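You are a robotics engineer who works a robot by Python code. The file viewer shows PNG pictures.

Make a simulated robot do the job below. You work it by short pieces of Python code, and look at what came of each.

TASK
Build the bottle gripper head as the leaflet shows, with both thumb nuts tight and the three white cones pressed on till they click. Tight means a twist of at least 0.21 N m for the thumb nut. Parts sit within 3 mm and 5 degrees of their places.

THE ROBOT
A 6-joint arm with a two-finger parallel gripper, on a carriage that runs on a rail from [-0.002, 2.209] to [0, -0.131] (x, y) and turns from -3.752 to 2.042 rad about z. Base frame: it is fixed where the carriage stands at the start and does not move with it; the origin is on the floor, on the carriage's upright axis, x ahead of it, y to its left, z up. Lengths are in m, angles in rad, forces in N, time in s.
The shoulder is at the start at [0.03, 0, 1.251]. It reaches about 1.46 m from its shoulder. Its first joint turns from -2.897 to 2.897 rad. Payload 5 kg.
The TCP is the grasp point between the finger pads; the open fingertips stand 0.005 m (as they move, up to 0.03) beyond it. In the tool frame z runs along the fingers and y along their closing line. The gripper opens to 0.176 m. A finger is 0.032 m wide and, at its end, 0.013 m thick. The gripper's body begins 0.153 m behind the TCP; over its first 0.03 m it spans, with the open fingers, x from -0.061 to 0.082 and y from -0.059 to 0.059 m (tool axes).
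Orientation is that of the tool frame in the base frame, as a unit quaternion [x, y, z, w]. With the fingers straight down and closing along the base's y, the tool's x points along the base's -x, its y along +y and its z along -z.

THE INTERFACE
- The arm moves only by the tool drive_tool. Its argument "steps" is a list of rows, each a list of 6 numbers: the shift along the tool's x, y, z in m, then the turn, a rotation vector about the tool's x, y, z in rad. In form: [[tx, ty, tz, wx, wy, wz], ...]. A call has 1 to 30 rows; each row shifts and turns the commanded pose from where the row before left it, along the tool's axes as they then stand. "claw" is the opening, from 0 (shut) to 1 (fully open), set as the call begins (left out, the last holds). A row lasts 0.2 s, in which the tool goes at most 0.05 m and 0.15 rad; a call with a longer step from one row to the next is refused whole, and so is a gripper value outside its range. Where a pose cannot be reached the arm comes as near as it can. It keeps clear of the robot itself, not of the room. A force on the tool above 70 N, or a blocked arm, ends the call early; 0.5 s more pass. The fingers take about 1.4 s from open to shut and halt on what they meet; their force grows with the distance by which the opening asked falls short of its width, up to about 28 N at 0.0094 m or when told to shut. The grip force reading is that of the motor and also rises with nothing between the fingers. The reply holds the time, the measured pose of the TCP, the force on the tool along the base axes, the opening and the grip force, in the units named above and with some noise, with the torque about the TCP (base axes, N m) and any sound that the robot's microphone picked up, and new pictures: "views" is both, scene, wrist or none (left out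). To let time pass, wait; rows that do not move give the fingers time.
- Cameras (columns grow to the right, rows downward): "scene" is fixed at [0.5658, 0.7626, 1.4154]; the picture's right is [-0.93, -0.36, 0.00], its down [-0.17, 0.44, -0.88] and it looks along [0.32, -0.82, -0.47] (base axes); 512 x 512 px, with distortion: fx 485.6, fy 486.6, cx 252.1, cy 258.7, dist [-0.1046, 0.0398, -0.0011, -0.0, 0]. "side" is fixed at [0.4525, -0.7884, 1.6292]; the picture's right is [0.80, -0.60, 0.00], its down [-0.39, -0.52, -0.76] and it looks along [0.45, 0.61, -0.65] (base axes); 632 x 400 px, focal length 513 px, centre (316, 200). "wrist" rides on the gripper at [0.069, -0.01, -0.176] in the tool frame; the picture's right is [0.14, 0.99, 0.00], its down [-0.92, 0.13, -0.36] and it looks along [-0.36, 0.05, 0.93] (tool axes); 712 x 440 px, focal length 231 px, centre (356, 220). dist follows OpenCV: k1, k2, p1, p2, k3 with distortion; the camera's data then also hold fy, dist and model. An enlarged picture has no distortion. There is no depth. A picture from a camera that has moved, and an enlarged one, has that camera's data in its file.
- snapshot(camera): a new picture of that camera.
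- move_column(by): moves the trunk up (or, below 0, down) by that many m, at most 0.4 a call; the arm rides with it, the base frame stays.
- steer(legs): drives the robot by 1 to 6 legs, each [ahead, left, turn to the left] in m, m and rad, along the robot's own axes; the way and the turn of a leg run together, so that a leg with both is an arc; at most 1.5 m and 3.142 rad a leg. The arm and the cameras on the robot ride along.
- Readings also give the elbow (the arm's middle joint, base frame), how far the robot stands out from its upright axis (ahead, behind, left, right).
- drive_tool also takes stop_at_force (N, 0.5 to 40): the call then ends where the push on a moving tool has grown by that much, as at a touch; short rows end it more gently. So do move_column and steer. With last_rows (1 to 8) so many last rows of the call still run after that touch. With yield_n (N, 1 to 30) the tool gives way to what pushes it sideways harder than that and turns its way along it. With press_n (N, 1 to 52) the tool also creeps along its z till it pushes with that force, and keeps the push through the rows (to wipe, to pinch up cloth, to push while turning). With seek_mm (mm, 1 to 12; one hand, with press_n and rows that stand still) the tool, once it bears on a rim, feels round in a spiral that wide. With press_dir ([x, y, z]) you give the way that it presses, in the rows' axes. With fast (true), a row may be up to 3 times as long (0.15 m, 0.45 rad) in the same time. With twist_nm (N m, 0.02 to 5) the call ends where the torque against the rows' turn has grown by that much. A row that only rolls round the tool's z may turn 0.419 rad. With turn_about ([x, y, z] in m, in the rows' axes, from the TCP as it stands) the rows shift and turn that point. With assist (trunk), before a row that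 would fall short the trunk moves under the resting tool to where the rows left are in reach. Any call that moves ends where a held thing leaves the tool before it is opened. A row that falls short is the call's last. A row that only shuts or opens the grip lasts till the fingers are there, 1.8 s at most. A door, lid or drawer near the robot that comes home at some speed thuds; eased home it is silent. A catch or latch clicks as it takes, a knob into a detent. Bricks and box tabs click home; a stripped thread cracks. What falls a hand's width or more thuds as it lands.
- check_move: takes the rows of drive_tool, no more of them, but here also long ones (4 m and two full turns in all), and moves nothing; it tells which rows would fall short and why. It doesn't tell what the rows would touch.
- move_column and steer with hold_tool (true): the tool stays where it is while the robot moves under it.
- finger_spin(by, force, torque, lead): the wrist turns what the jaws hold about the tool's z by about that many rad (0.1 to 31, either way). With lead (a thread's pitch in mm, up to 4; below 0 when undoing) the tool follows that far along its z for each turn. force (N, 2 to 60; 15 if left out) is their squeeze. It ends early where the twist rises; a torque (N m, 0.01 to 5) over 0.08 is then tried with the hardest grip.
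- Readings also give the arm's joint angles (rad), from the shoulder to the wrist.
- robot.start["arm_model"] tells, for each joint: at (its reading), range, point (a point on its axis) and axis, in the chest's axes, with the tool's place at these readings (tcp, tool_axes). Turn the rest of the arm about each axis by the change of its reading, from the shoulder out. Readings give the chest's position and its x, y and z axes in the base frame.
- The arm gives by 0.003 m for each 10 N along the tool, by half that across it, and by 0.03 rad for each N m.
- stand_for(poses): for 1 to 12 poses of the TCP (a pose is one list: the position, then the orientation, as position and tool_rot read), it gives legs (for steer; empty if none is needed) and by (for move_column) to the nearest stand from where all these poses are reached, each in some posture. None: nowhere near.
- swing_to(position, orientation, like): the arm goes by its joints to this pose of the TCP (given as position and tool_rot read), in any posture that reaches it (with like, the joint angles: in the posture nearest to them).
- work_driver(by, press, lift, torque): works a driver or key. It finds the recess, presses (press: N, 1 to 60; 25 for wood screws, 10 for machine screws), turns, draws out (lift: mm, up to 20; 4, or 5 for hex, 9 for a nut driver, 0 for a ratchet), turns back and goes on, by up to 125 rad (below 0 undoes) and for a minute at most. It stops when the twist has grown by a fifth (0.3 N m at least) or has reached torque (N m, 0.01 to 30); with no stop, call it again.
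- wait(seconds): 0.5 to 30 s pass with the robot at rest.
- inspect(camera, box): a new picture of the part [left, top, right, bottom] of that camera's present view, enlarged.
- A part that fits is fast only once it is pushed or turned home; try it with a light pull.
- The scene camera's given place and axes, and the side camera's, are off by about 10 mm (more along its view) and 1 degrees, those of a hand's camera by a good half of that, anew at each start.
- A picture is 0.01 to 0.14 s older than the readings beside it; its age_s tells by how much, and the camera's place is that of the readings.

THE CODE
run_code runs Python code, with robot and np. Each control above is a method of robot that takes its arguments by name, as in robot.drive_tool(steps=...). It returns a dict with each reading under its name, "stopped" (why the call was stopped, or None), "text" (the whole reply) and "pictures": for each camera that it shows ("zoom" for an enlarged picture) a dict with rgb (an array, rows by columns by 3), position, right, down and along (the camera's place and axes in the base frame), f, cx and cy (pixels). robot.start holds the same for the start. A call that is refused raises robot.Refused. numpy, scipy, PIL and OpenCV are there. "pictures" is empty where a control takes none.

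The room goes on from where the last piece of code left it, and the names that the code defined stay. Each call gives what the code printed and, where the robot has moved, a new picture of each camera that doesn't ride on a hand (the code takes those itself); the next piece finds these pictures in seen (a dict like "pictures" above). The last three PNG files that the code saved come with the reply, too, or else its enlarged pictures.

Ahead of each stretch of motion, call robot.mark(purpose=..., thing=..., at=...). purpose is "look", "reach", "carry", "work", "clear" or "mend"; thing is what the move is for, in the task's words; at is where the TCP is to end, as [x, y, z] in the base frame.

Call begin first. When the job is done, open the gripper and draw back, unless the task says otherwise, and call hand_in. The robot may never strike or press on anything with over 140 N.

Request:
begin()

```text
The code runs in /workdir/runs/start0.
time_s: 0.0
position: [0.4639, -0.4902, 1.2143]
tool_rot: [0.0, 1.0, 0.0, 0.0]
ft_force: [0.8, 0.8, 0.4]
ft_torque: [-0.03, 0.02, -0.01]
finger_gap: 0.1758
finger_force: 0.1
joint angles: [0.845, 0.38, 0.0, 1.951, 0.0, 0.81, -0.845]
elbow: [0.2188, -0.21, 1.8386]
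trunk travel left (down, up): [-0.218, 0.132]
robot x, y, heading: [-0.0004, -0.0018, 0.001]
stands out: [0.535, 0.247, 2.439, 0.61]
chest position: [-0.0005, -0.0005, 1.2509]
chest axes: [[1.0, 0.0, 0.0], [0.0, 1.0, 0.0], [0.0, 0.0, 1.0]]
at 0 s; pictures: scene, side
```

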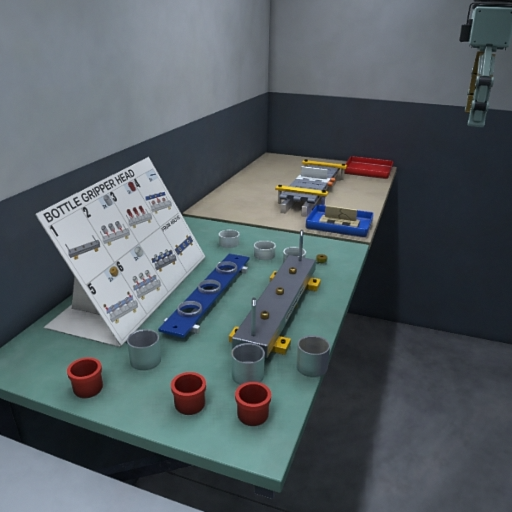

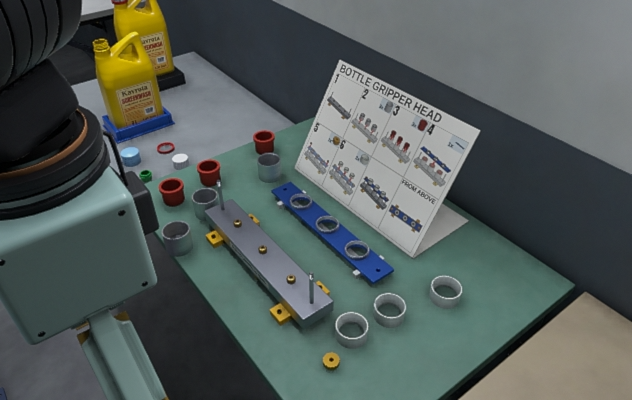

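```python
from PIL import Image
import cv2, json
print({k:v for k,v in robot.start.items() if k not in ('pictures',)})
def save(p,name):
    Image.fromarray(p['rgb'] if isinstance(p,dict) else p).save(name)
r=robot.inspect(camera='side',box=[285,50,495,260]); save(r['pictures']['zoom'],'a.png'); print({k:(v if k!='rgb' else v.shape) for k,v in r['pictures']['zoom'].items()})
r=robot.inspect(camera='scene',box=[25,150,220,345]); save(r['pictures']['zoom'],'b.png')
print(r['text'])
```

```text
{'stopped': None, 'text': 'time_s: 0.0\nposition: [0.4639, -0.4902, 1.2143]\ntool_rot: [0.0, 1.0, 0.0, 0.0]\nft_force: [0.8, 0.8, 0.4]\nft_torque: [-0.03, 0.02, -0.01]\nfinger_gap: 0.1758\nfinger_force: 0.1\njoint angles: [0.845, 0.38, 0.0, 1.951, 0.0, 0.81, -0.845]\nelbow: [0.2188, -0.21, 1.8386]\ntrunk travel left (down, up): [-0.218, 0.132]\nrobot x, y, heading: [-0.0004, -0.0018, 0.001]\nstands out: [0.535, 0.247, 2.439, 0.61]\nchest position: [-0.0005, -0.0005, 1.2509]\nchest axes: [[1.0, 0.0, 0.0], [0.0, 1.0, 0.0], [0.0, 0.0, 1.0]]', 'time_s': 0.0, 'position': [0.4639, -0.4902, 1.2143], 'tool_rot': [0.0, 1.0, 0.0, 0.0], 'ft_force': [0.8, 0.8, 0.4], 'ft_torque': [-0.03, 0.02, -0.01], 'finger_gap': 0.1758, 'finger_force': 0.1, 'joint angles': [0.845, 0.38, 0.0, 1.951, 0.0, 0.81, -0.845], 'elbow': [0.2188, -0.21, 1.8386], 'trunk travel left (down, up)': [-0.218, 0.132], 'robot x, y, heading': [-0.0004, -0.0018, 0.001], 'stands out': [0.535, 0.247, 2.439, 0.61], 'chest position': [-0.0005, -0.0005, 1.2509], 'chest axes': [[1.0, 0.0, 0.0], [0.0, 1.0, 0.0], [0.0, 0.0, 1.0]], 'arm_model': {'at': [0.84544, 0.38031, 0.0, 1.9511, -0.00017, 0.81018, -0.84526], 'range': [[-2.86234, 2.86234], [-1.46608, 2.05949], [0.0, 0.0], [0.03491, 2.56563], [-2.86234, 2.86234], [-2.00713, 2.00713], [-3.00197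, 3.00197]], 'point': [[0.03, 0.0, -0.178], [0.03, 0.0, 0.0], [0.078, -0.0541, 0.181], [0.2177, -0.2117, 0.5865], [0.3106, -0.3165, 0.5153], [0.4644, -0.4899, 0.2948], [0.4644, -0.4899, 0.2248]], 'axis': [[0.0, 0.0, -1.0], [0.7482, 0.6634, 0.0], [0.0, 0.0, 0.0], [0.7482, 0.6634, 0.0], [0.4806, -0.542, -0.6893], [0.7482, 0.6635, -0.0001], [0.0, -0.0001, -1.0]], 'slides': [False, False, False, False, False, False, False], 'tcp': [0.4643, -0.4899, -0.0382], 'tool_axes': [[-1.0, 0.0, 0.0], [0.0, 1.0, -0.0001], [0.0, -0.0001, -1.0]]}}
{'position': array([ 0.4525, -0.7884,  1.6292]), 'right': array([ 0.8028, -0.5963,  0.    ]), 'down': array([-0.3856, -0.5191, -0.7628]), 'along': array([ 0.4549,  0.6124, -0.6466]), 'f': 977.7, 'cx': 175.0, 'cy': 285.7, 'age_s': 0.084, 'rgb': (400, 632, 3)}
2.55 times; it has an f, cx and cy of its own
at 0 s; pictures: a.png, b.png
```

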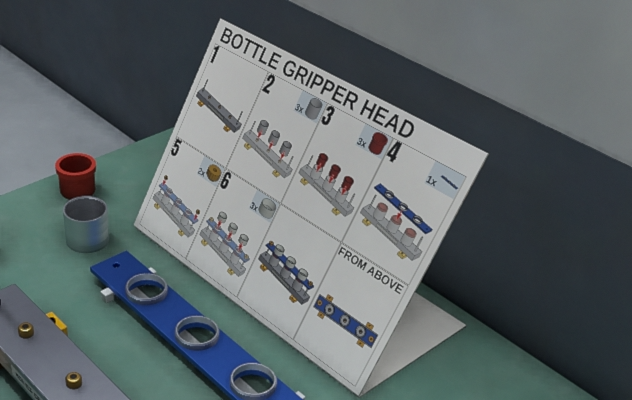

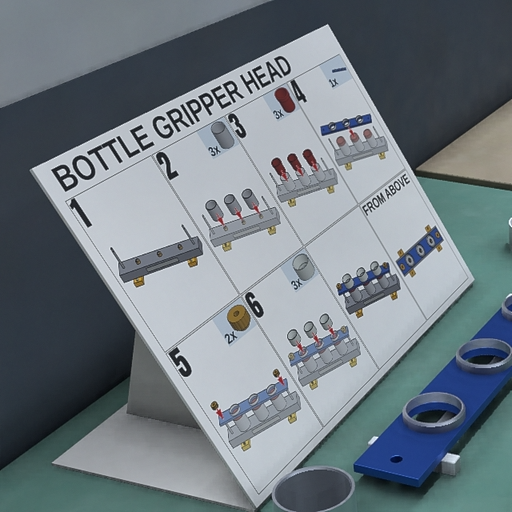

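```python
def zoom(cam,box,name=None,up=1):
    r=robot.inspect(camera=cam,box=box); p=r['pictures']['zoom']
    if name:
        im=Image.fromarray(p['rgb'])
        if up!=1: im=im.resize((int(im.width*up),int(im.height*up)),Image.LANCZOS)
        im.save(name)
    return p
zoom('scene',[40,195,125,280],'a.png',2)
zoom('scene',[110,165,195,250],'b.png',2)
zoom('scene',[85,240,175,330],'c.png',2)
```

```text
at 0 s; pictures: a.png, b.png, c.png
```

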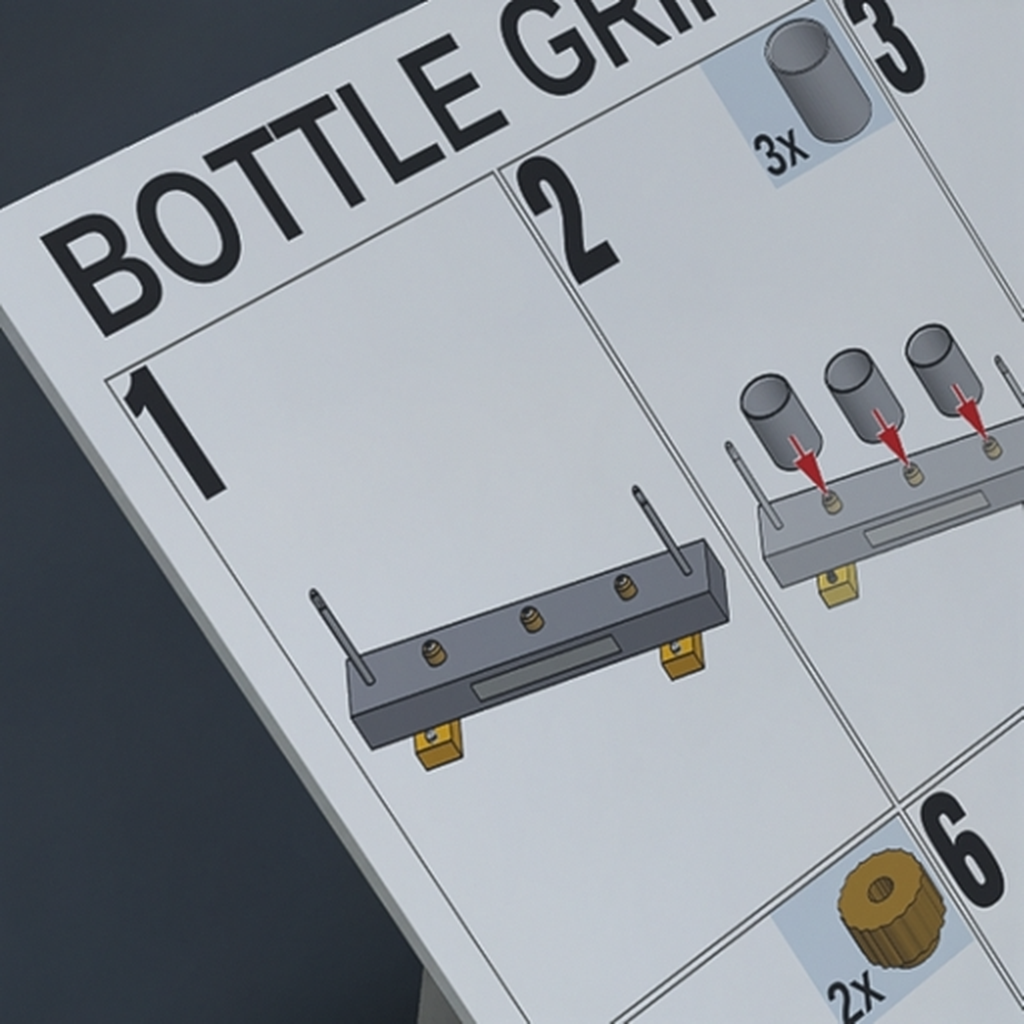

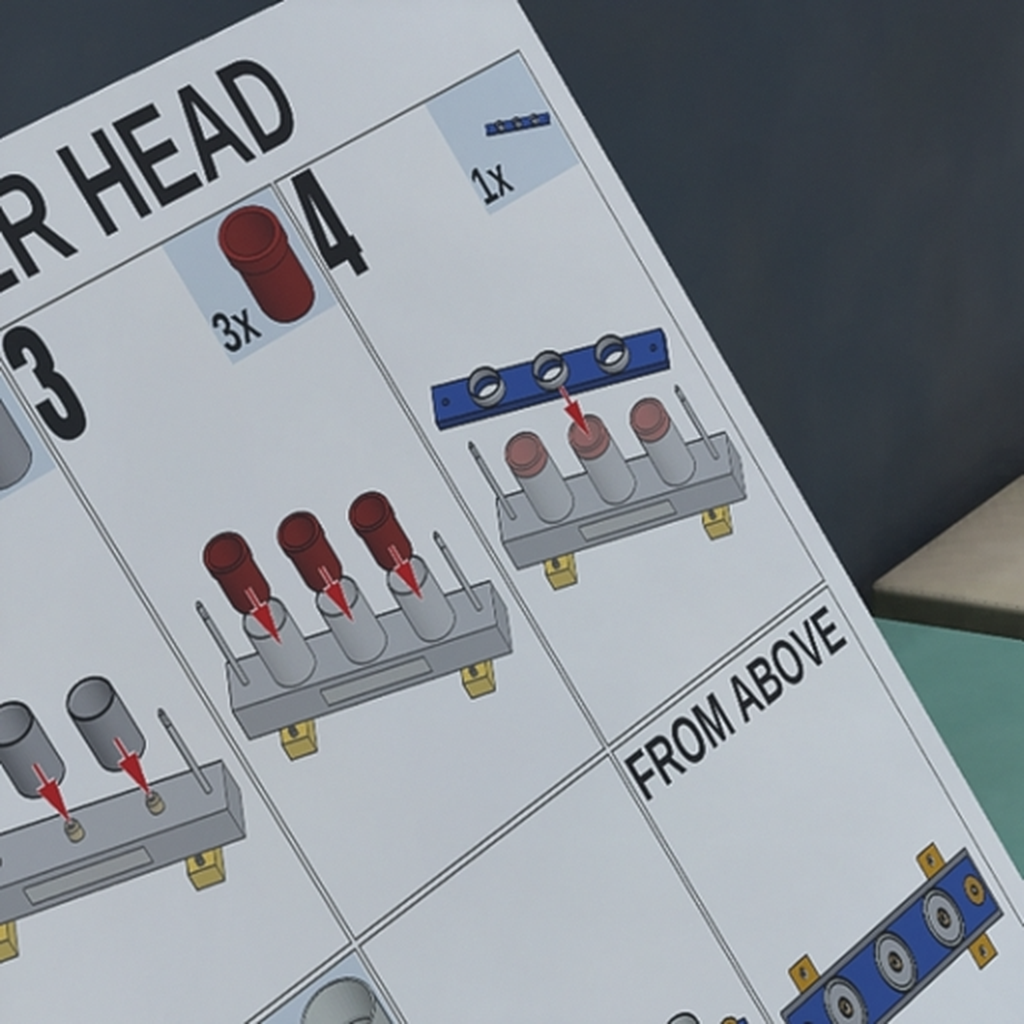

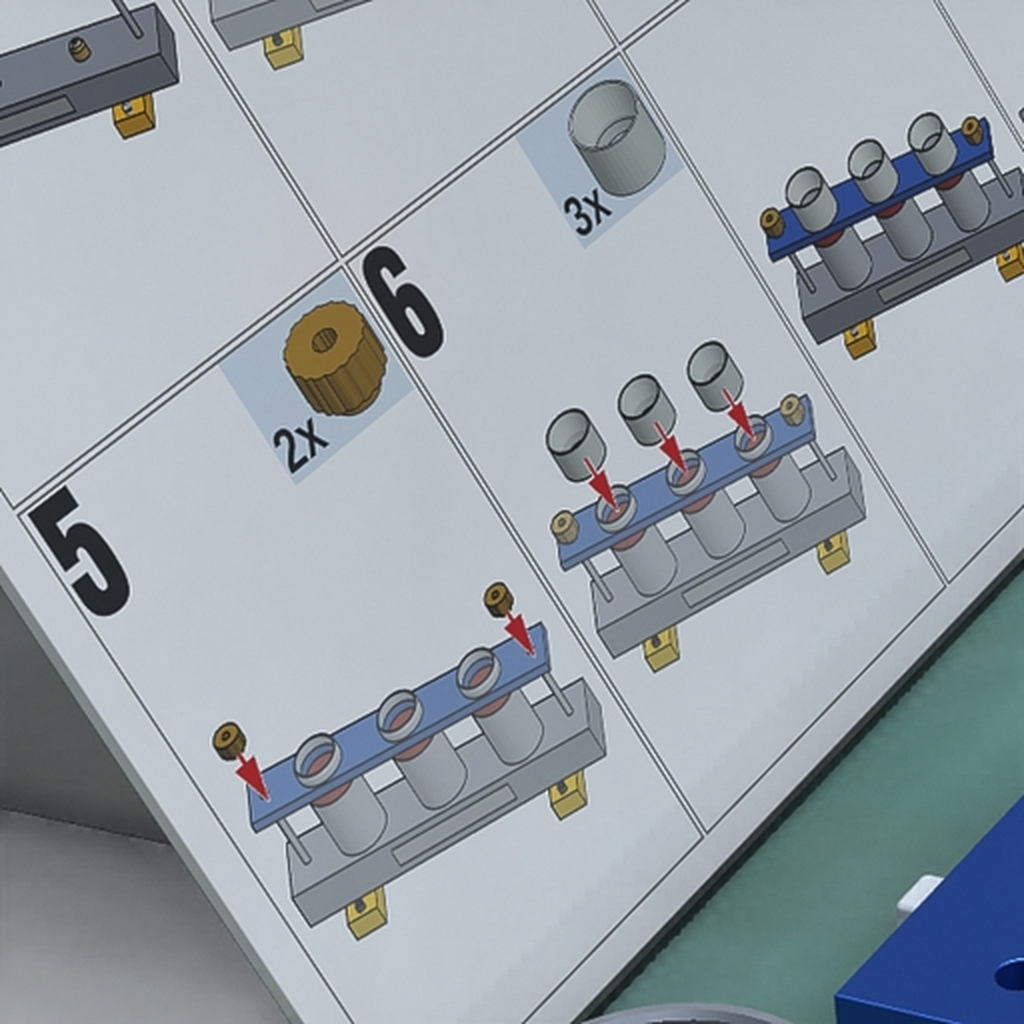

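```python
zoom('side',[320,80,425,147],'a.png',2)
zoom('side',[375,115,480,182],'b.png',2)
zoom('side',[295,135,430,240],'c.png',2)
```

```text
at 0 s; pictures: a.png, b.png, c.png
```

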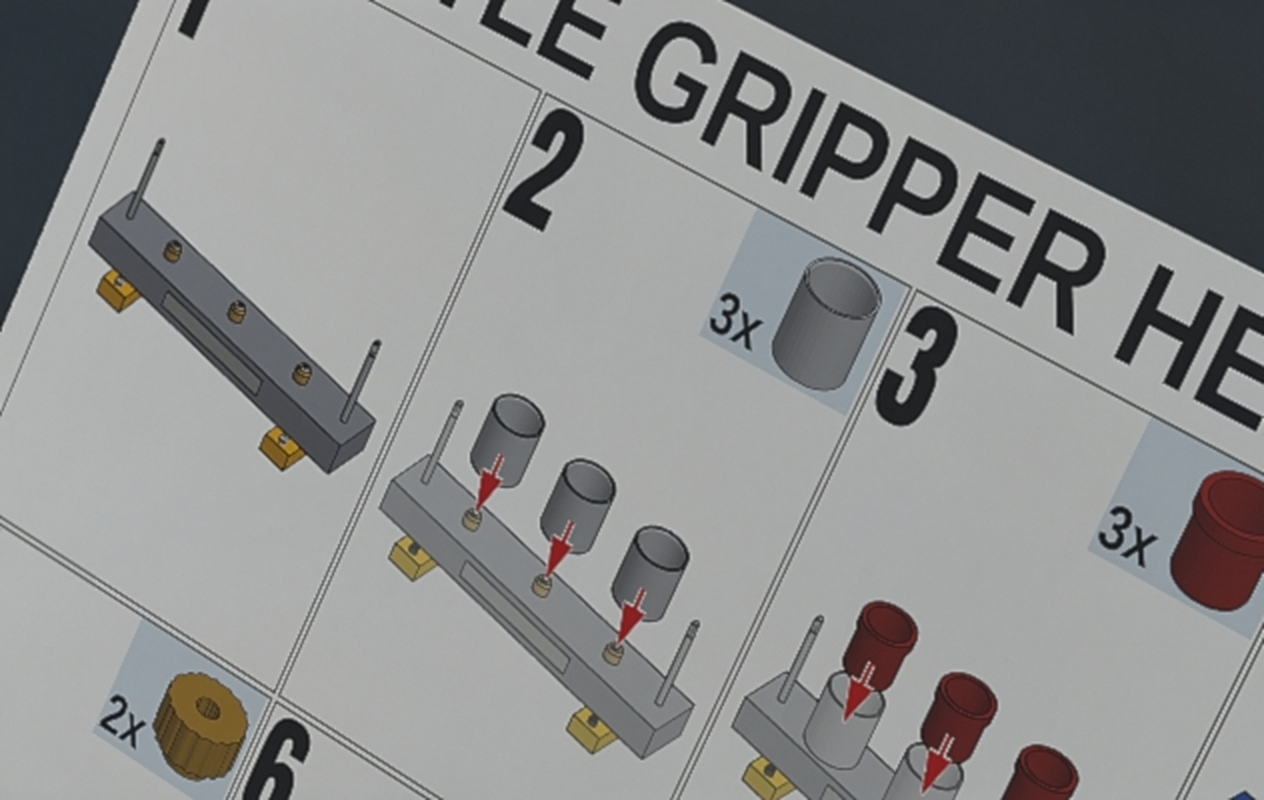

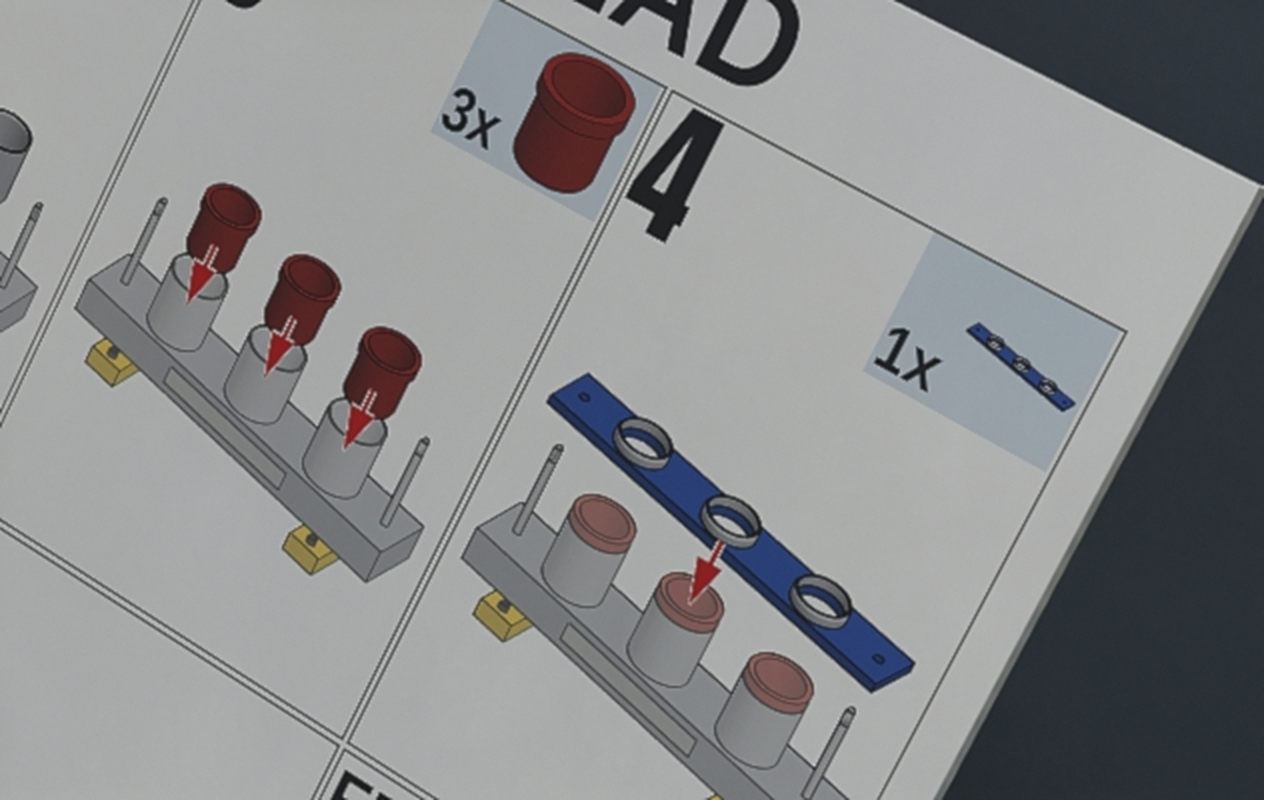

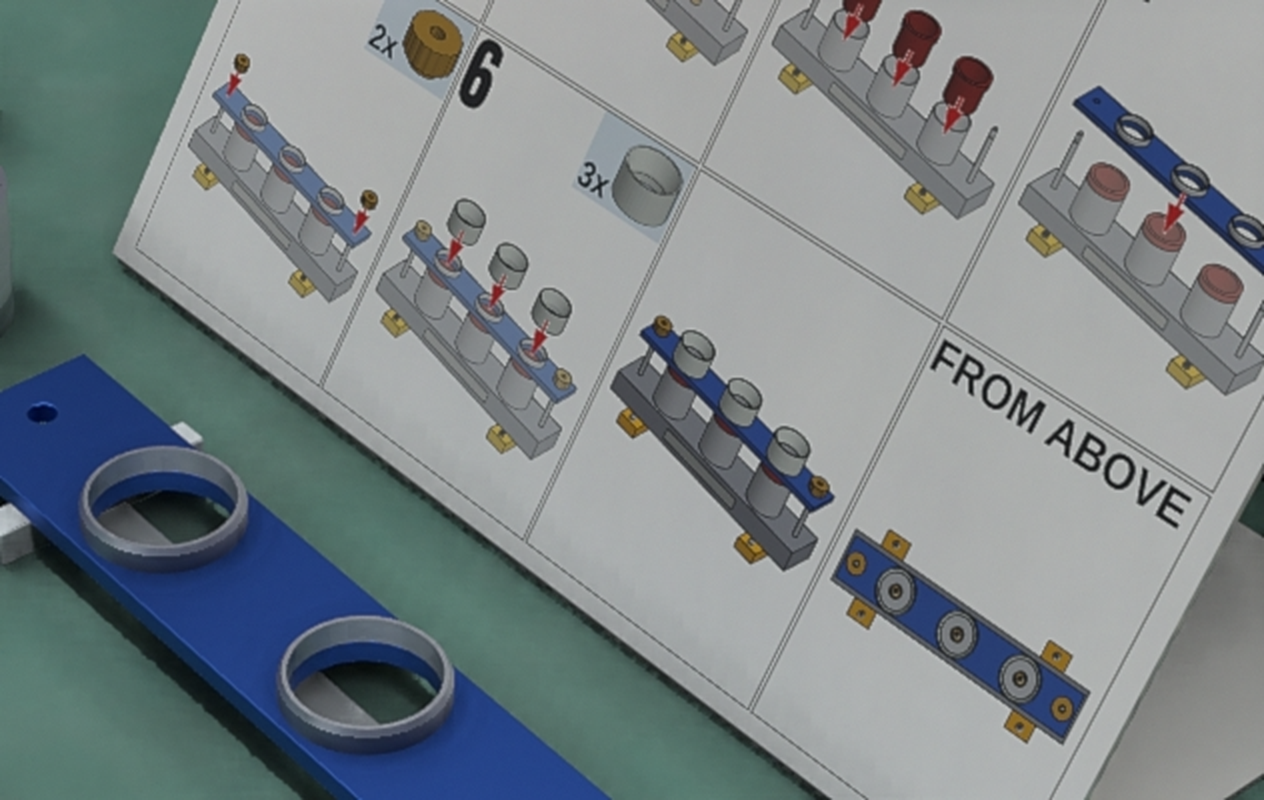

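```python
zoom('side',[150,125,310,265],'a.png',2)
zoom('side',[290,255,480,380],'b.png',2)
zoom('side',[190,170,400,335],'c.png',2)
```

```text
at 0 s; pictures: a.png, b.png, c.png
```

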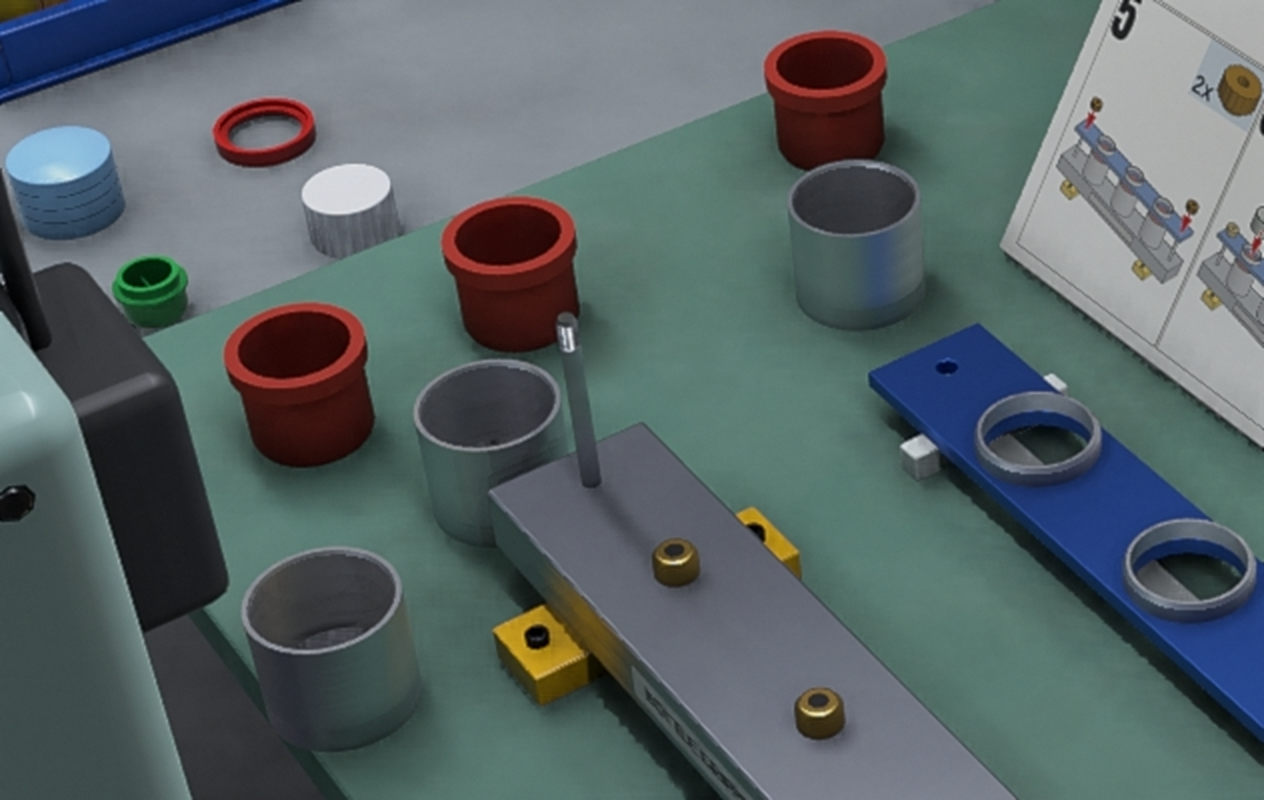

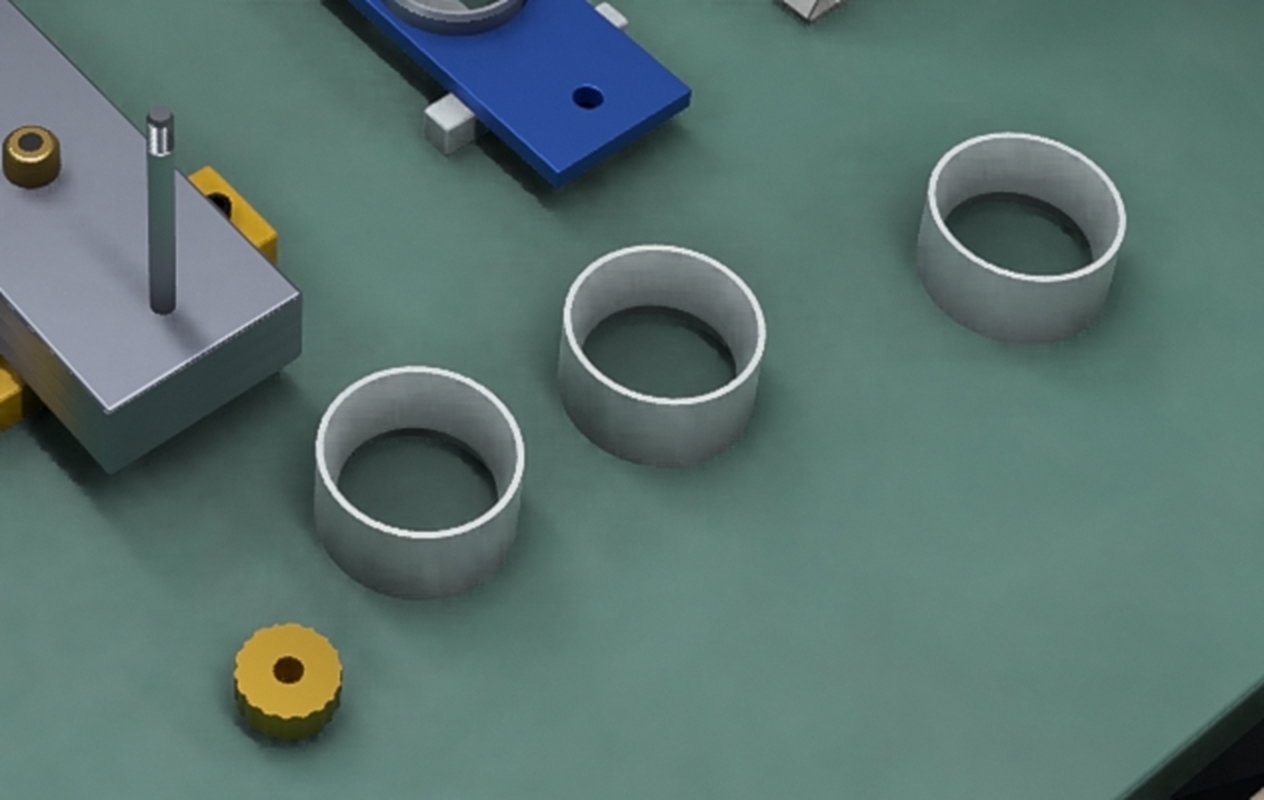

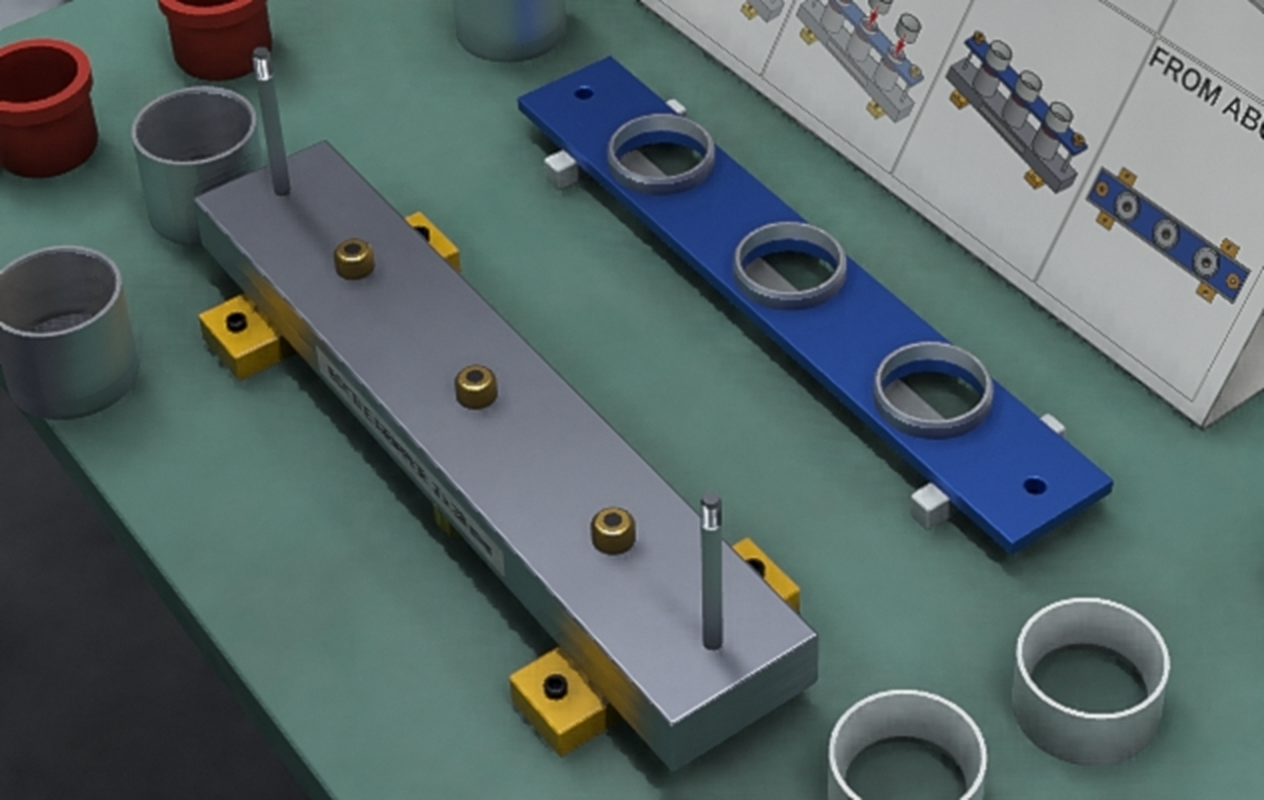

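```python
zoom('scene',[200,205,345,350],'a.png',2)
zoom('scene',[210,290,345,425],'b.png',2)
zoom('scene',[55,270,225,440],'c.png',2)
```

```text
at 0 s; pictures: a.png, b.png, c.png
```

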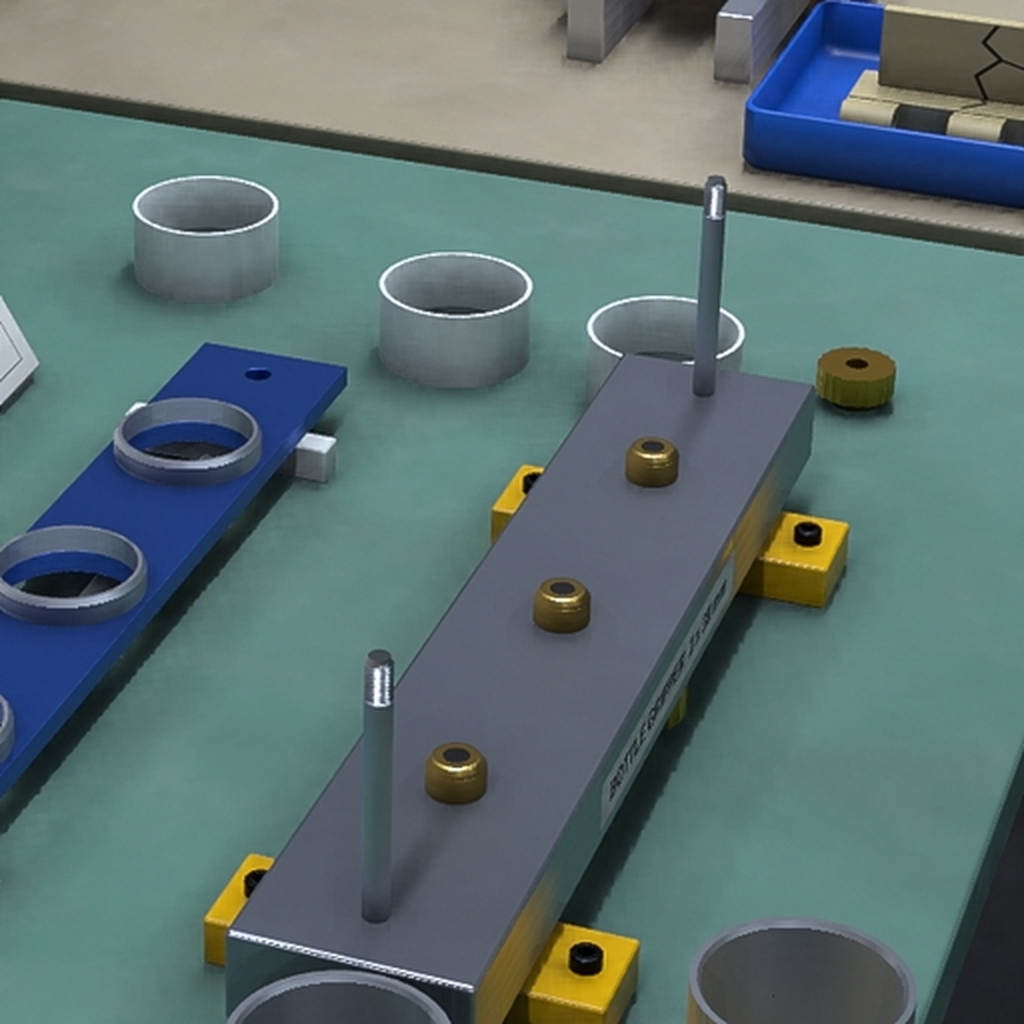

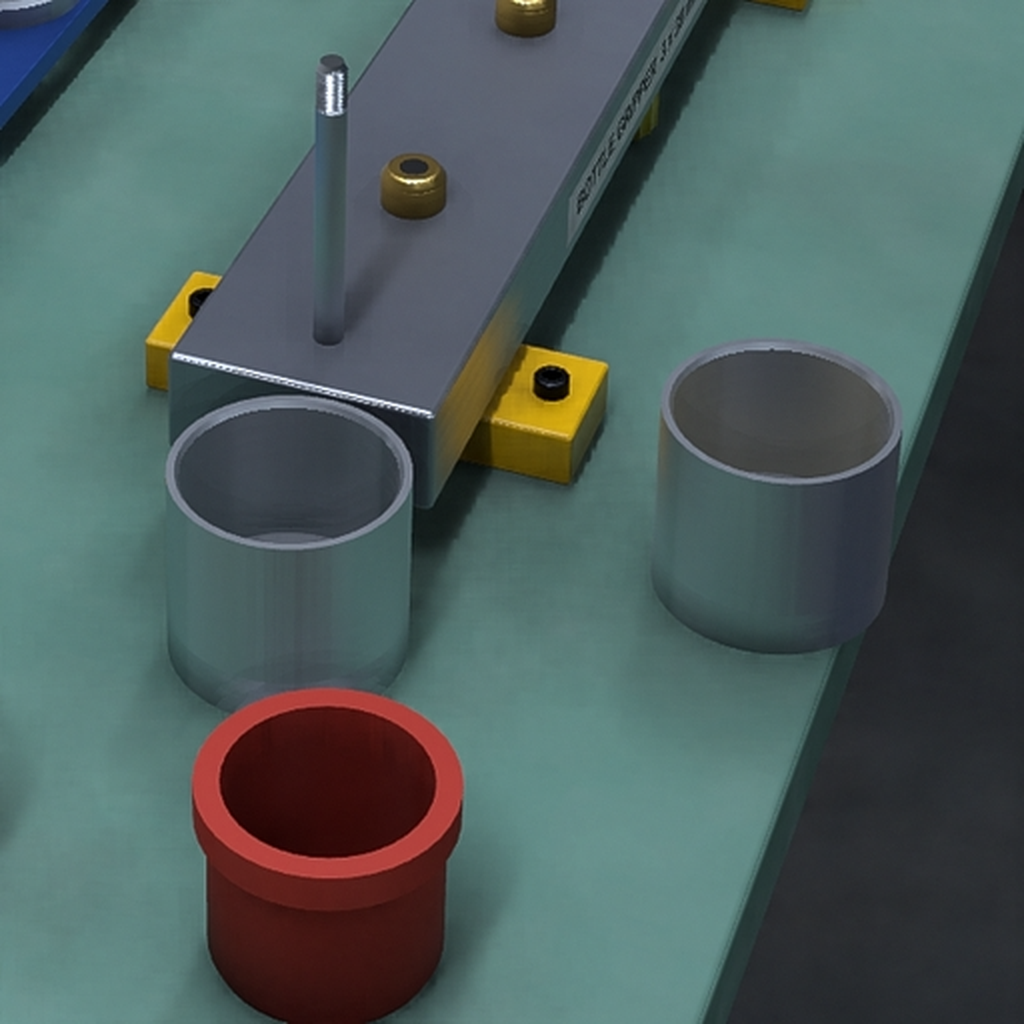

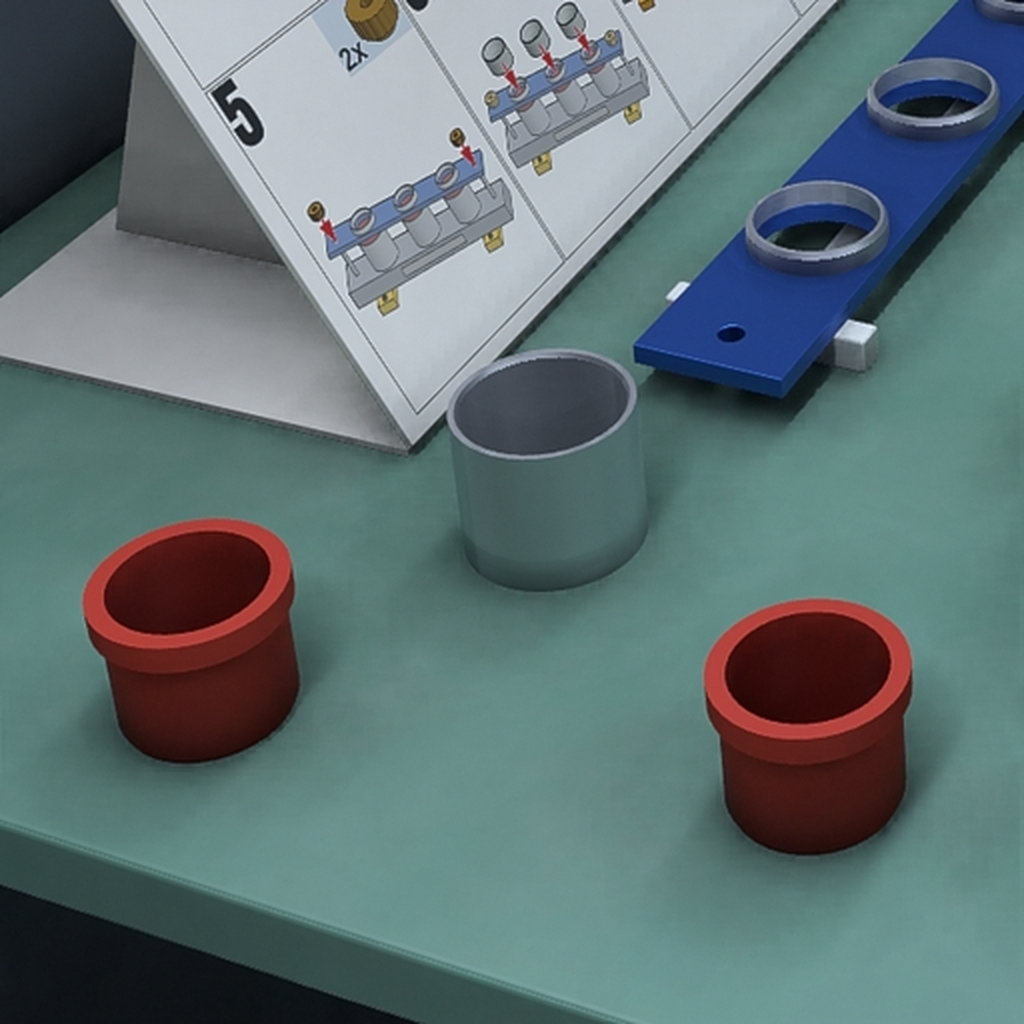

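```python
zoom('scene',[275,285,320,330],'a.png',2)
zoom('side',[230,255,300,295],'b.png',2)
p=robot.snapshot(camera='wrist')['pictures']['wrist']; save(p,'c.png')
```

```text
at 0 s; pictures: a.png, b.png, c.png
```

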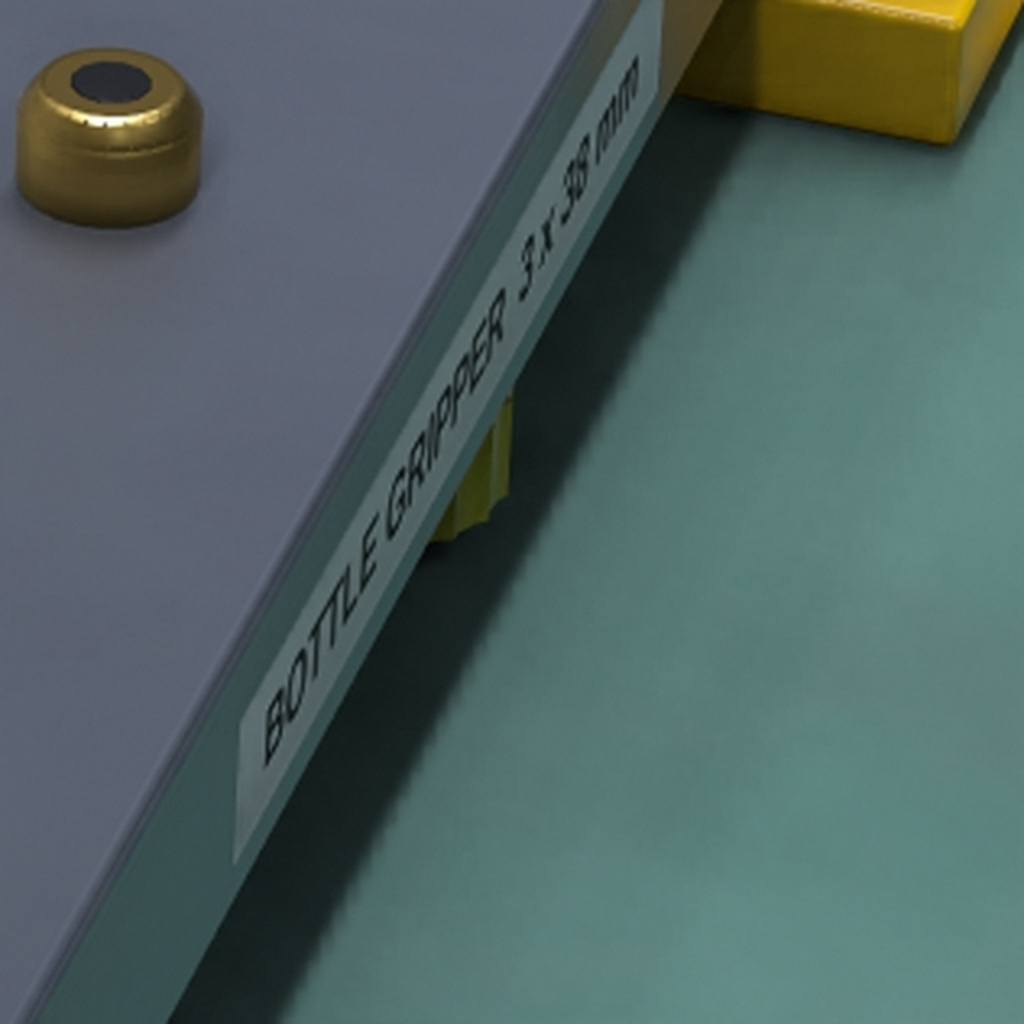

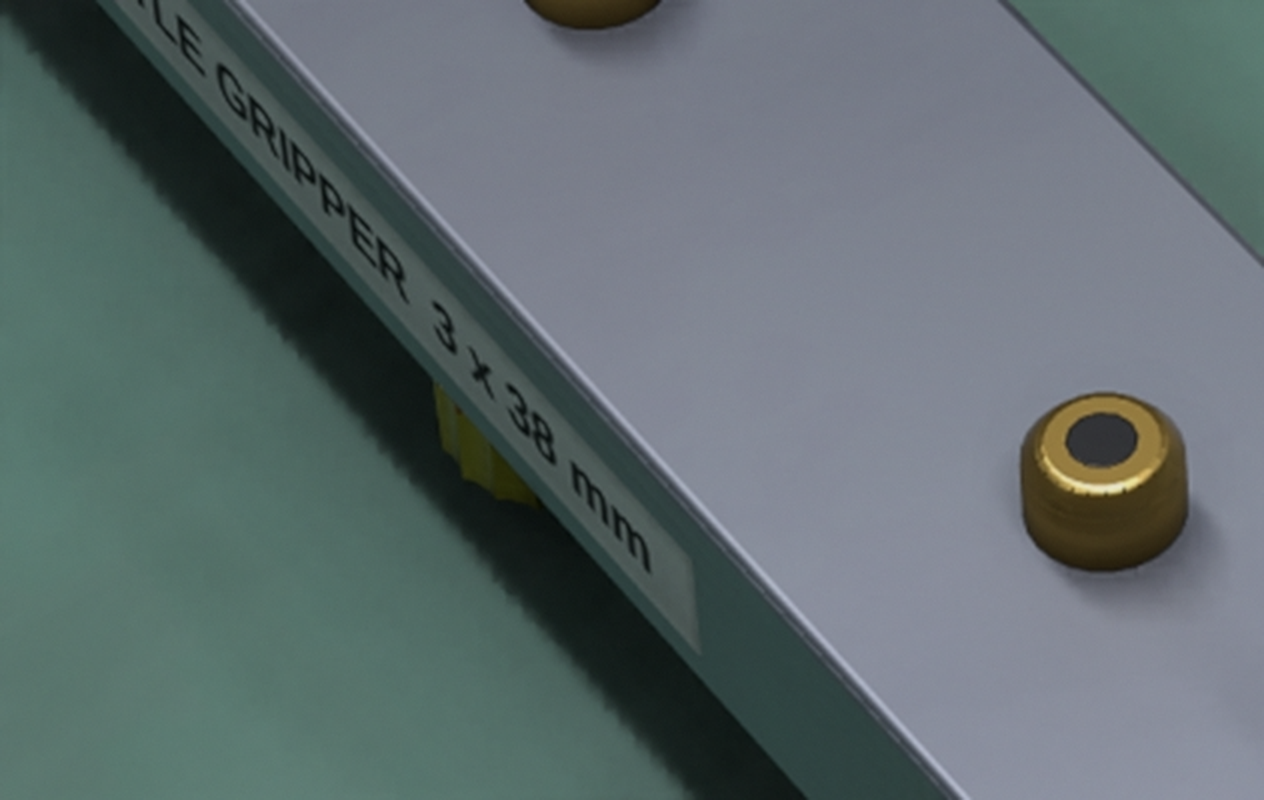

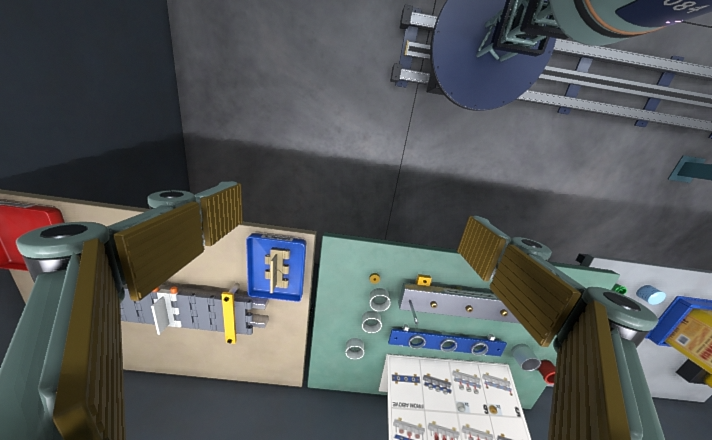

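```python
zoom('side',[265,175,345,240],'a.png',2)
zoom('side',[325,230,405,290],'b.png',2)
zoom('wrist',[330,255,560,400],'c.png',2)
```

```text
at 0 s; pictures: a.png, b.png, c.png
```

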